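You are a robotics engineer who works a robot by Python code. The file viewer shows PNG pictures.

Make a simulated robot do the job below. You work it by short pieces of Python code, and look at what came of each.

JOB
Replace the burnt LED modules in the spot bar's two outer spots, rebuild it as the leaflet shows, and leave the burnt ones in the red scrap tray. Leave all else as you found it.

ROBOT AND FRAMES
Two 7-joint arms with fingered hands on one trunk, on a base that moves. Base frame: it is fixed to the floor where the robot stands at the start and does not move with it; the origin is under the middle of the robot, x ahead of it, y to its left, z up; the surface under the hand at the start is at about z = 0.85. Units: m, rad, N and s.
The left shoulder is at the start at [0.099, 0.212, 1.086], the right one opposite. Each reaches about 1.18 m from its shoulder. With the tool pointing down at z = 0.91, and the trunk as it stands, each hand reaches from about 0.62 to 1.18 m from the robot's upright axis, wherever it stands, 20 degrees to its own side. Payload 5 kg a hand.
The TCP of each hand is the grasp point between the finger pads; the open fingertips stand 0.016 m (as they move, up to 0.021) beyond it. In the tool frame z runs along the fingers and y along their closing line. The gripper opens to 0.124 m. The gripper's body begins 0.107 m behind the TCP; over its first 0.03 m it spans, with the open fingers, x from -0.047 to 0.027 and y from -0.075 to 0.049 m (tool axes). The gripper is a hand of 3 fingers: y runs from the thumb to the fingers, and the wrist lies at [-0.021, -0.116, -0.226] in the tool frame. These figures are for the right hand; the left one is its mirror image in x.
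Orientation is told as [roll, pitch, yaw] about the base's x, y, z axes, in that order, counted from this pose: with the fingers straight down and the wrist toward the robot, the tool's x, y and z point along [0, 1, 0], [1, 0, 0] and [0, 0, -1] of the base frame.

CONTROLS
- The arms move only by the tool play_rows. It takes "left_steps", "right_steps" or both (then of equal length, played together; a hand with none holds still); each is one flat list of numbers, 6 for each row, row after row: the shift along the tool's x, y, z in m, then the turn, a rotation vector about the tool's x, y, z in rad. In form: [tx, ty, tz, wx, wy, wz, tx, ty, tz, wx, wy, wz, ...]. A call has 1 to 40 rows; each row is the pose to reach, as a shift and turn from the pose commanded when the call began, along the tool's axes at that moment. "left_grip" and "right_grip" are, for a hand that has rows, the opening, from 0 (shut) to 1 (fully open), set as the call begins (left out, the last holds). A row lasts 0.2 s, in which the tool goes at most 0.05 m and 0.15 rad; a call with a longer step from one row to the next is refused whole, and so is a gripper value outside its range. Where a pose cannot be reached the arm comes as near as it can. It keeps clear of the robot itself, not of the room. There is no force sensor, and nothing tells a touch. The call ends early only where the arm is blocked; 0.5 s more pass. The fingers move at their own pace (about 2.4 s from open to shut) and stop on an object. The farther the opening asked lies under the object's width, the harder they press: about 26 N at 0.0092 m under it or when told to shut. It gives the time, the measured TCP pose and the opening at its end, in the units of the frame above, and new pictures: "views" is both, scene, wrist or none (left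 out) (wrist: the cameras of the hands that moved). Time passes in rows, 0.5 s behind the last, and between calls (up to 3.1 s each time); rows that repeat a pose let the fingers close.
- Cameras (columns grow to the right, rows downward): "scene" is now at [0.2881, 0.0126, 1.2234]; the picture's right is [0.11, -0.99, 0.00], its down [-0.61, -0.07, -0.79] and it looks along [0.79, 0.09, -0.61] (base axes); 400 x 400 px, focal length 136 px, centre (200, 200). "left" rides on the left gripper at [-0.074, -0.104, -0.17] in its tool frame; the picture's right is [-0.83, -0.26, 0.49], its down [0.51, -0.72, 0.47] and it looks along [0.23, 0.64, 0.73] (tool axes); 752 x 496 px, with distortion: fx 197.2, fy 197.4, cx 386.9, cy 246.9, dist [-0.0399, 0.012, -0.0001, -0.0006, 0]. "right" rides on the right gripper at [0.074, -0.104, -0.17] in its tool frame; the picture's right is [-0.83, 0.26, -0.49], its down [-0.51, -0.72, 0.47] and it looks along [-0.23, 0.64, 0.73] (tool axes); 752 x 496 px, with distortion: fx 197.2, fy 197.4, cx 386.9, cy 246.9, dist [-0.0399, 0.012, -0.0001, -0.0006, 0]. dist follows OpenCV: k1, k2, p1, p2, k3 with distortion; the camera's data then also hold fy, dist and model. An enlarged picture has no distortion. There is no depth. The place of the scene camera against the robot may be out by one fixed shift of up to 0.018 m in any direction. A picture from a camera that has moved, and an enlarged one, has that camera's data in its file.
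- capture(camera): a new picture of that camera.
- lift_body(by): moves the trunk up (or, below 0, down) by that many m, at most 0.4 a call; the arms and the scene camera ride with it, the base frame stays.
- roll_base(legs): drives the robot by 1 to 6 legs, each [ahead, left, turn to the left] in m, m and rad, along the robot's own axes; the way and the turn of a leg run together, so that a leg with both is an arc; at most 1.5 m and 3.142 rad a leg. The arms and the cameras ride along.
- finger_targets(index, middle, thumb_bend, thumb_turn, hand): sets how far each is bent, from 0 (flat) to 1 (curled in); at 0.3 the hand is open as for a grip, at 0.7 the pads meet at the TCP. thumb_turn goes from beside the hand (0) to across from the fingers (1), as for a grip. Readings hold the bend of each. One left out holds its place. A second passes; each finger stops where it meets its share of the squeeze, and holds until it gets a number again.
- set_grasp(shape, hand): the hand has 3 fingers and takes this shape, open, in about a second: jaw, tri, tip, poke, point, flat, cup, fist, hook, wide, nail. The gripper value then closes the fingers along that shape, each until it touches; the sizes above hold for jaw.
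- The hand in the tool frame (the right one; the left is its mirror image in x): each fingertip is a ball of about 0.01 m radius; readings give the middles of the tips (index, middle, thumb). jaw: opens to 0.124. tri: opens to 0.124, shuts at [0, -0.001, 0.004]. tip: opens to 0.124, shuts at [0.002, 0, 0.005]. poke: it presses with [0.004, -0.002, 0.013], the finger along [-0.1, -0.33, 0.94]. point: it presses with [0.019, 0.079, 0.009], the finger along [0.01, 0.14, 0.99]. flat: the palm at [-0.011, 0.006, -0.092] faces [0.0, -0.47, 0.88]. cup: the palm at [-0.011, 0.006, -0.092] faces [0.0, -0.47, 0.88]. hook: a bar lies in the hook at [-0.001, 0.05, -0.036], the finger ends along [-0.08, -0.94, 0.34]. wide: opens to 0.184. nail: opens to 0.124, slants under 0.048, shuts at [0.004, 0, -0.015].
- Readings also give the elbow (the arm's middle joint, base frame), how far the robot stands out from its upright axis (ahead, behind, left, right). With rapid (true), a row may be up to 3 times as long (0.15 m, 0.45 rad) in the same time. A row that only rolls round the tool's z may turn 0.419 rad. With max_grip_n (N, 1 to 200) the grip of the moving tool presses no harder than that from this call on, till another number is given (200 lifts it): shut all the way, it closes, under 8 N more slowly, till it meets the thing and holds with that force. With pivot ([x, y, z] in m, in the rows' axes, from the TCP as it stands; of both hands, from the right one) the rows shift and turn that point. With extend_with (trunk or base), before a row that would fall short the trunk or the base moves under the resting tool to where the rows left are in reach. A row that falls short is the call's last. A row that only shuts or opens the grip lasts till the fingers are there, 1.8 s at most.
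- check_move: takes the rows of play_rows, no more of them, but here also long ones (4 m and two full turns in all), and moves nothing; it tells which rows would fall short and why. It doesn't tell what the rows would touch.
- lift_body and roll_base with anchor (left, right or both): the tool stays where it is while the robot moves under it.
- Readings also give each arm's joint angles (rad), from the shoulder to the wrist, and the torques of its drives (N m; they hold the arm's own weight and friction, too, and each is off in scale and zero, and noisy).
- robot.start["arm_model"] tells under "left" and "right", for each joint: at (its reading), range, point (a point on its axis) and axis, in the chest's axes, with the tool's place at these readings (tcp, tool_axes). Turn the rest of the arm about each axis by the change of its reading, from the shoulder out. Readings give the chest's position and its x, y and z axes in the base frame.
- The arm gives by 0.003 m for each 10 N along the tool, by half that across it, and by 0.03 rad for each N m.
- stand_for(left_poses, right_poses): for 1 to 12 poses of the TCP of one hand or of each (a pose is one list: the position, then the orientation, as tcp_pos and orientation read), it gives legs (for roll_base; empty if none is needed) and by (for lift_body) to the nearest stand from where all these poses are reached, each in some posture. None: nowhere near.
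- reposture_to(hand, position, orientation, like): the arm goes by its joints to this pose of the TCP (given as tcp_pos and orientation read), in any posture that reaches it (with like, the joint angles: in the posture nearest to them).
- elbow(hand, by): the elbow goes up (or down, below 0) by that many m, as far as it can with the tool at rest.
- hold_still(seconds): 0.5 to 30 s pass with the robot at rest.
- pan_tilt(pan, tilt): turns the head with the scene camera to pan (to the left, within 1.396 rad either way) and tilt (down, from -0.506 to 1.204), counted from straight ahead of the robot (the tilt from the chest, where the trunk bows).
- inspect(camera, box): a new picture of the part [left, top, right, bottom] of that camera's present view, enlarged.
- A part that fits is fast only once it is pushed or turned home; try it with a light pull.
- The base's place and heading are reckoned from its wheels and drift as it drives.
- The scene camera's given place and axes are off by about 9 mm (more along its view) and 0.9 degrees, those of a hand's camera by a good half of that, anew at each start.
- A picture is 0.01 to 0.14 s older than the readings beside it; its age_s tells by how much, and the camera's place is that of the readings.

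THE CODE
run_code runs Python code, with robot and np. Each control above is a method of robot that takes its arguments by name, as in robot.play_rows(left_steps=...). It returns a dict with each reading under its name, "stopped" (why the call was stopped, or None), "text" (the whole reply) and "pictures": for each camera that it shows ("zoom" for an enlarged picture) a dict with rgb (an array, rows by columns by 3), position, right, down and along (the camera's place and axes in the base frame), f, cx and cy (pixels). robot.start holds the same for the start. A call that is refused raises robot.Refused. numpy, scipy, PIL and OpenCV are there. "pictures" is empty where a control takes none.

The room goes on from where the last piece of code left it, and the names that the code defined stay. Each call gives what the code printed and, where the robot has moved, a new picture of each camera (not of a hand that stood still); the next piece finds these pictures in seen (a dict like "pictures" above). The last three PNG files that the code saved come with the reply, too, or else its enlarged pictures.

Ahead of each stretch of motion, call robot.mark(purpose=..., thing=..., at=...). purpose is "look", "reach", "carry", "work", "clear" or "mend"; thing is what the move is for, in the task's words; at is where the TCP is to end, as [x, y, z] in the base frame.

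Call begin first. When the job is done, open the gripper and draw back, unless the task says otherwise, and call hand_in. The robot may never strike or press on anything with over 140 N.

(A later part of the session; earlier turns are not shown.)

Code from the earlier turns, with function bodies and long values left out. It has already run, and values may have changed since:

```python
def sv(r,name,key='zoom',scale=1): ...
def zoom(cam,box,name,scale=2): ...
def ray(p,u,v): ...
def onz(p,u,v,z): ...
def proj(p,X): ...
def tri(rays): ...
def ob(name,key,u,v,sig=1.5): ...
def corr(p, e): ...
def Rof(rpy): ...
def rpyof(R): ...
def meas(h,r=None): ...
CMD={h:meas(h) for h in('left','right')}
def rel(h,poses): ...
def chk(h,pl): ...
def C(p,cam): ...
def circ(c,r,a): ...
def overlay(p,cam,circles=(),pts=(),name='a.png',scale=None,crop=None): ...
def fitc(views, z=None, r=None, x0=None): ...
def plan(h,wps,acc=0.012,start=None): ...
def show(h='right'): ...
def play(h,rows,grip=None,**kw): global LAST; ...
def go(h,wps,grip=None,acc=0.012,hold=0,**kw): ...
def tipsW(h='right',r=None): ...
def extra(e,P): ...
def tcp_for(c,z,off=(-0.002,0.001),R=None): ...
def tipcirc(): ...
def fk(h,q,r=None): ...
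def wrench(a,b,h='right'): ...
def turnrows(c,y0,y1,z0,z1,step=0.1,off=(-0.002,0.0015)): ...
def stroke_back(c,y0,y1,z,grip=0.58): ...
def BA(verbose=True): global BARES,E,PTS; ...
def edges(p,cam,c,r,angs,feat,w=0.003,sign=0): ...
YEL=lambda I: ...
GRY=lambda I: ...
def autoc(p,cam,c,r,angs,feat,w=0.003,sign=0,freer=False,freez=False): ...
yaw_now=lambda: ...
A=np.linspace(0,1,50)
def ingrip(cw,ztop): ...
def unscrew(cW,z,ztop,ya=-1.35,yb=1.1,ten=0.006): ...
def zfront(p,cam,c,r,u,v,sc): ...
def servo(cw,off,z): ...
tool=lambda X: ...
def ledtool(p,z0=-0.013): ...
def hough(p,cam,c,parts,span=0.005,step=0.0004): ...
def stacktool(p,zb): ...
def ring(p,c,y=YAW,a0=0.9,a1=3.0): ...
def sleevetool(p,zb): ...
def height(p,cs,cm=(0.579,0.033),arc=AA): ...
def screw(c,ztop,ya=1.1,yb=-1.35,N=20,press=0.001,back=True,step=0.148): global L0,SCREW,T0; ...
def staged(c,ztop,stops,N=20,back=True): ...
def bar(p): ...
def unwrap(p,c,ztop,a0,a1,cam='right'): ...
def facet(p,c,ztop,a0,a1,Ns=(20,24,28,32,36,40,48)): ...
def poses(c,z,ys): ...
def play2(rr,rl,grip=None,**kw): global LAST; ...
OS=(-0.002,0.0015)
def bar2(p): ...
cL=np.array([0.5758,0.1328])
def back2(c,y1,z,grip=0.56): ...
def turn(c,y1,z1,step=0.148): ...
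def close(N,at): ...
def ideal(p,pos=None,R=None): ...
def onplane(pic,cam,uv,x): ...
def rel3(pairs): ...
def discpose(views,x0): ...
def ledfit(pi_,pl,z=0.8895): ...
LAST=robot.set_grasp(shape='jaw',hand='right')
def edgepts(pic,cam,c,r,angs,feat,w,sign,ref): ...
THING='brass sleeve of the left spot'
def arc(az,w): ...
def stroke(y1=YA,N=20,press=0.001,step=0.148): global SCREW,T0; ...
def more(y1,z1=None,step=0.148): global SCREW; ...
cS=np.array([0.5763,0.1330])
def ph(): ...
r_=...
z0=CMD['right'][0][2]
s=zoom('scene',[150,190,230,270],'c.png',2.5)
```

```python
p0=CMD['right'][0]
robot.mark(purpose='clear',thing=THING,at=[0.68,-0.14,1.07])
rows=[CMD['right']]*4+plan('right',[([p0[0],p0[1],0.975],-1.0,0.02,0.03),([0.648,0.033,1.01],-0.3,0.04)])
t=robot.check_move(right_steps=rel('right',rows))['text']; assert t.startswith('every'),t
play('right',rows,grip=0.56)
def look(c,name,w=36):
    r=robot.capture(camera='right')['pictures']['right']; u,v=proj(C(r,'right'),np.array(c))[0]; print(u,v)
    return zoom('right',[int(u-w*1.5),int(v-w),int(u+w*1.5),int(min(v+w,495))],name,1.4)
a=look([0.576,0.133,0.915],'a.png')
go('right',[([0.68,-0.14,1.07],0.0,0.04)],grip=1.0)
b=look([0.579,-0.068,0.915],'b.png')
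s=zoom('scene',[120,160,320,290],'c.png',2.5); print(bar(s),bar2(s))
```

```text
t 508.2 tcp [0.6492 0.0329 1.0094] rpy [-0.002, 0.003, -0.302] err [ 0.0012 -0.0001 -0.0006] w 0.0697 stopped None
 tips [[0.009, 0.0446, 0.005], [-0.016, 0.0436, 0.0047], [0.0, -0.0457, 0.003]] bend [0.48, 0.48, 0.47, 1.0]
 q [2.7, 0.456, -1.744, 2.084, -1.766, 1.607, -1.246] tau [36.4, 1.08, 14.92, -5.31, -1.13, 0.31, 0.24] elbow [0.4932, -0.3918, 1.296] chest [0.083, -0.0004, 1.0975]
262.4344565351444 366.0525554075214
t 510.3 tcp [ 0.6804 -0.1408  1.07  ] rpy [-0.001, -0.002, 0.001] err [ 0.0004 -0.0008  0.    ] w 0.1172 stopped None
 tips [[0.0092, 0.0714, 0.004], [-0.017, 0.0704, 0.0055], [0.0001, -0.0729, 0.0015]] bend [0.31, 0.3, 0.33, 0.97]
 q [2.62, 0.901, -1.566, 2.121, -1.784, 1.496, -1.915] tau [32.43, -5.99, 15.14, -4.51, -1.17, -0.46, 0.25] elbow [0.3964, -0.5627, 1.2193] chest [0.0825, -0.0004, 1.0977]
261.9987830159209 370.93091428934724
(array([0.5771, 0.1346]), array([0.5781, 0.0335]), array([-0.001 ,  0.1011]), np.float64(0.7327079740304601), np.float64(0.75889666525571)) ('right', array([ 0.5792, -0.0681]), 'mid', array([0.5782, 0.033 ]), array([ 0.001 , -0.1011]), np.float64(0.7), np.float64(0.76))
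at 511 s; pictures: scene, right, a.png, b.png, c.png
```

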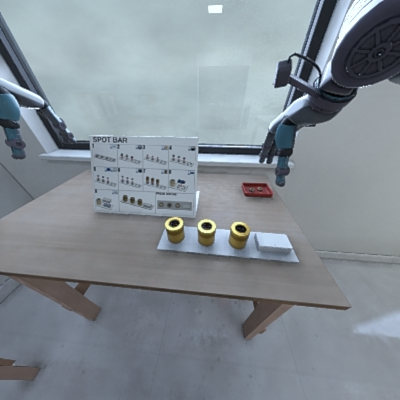

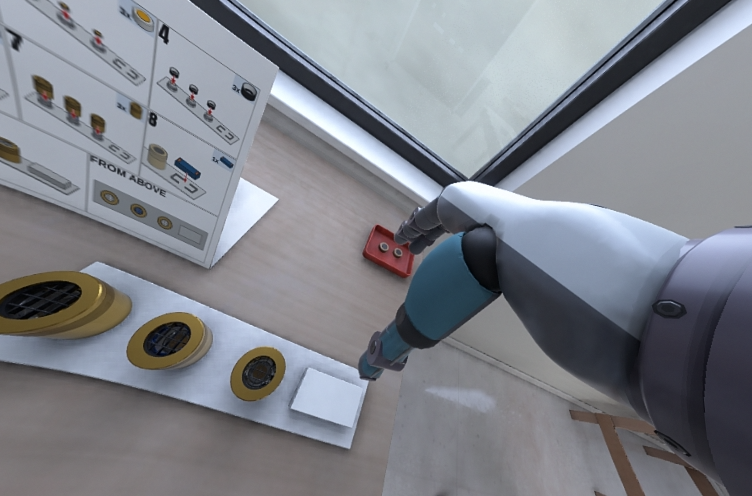

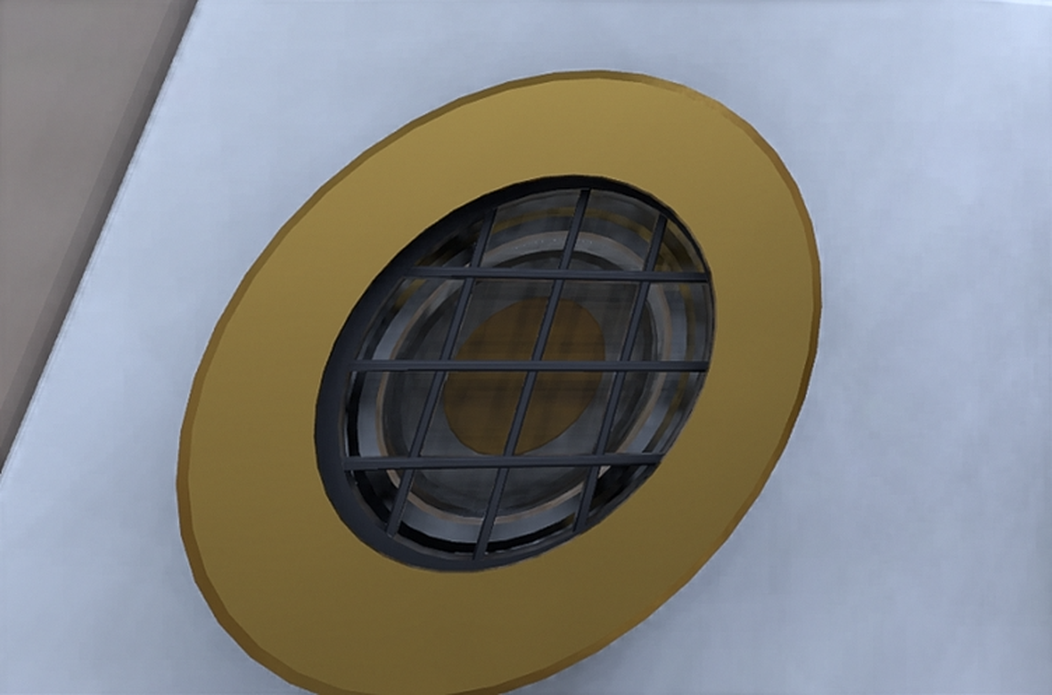

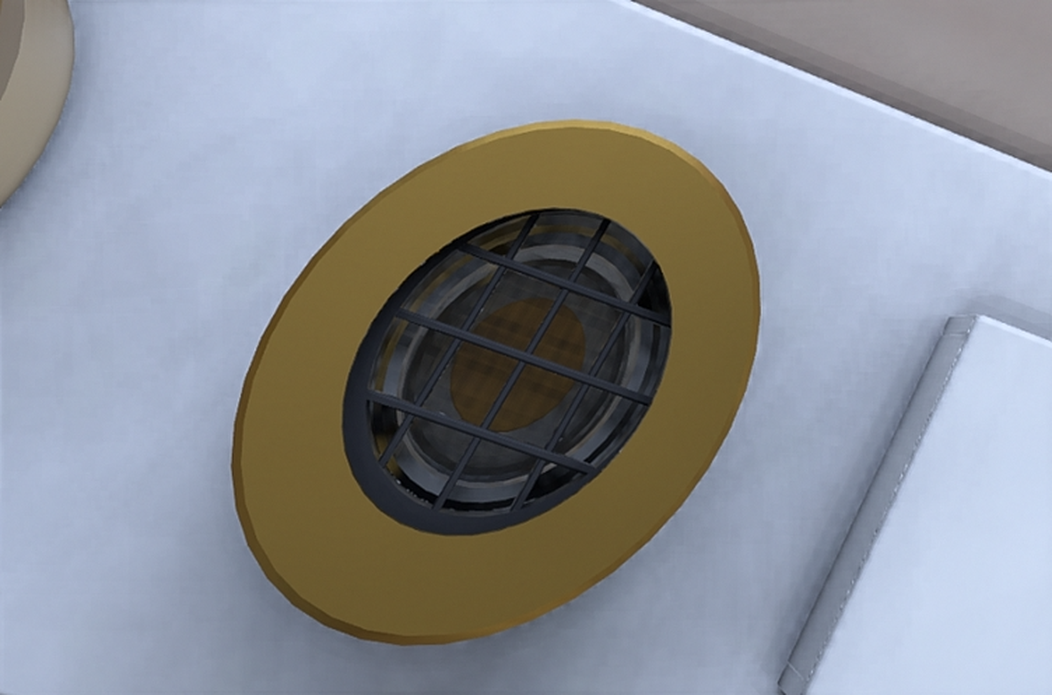

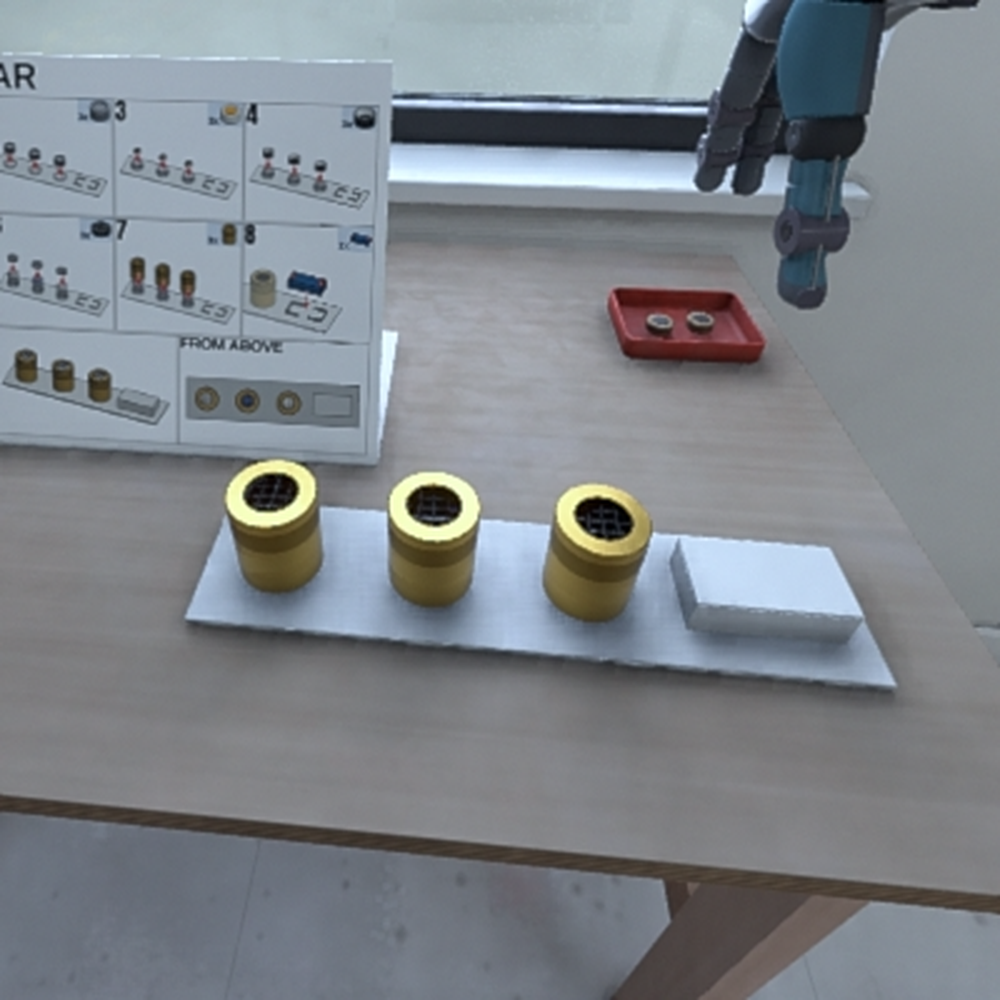

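Request:
hand_in()

```text
Handed in.
```

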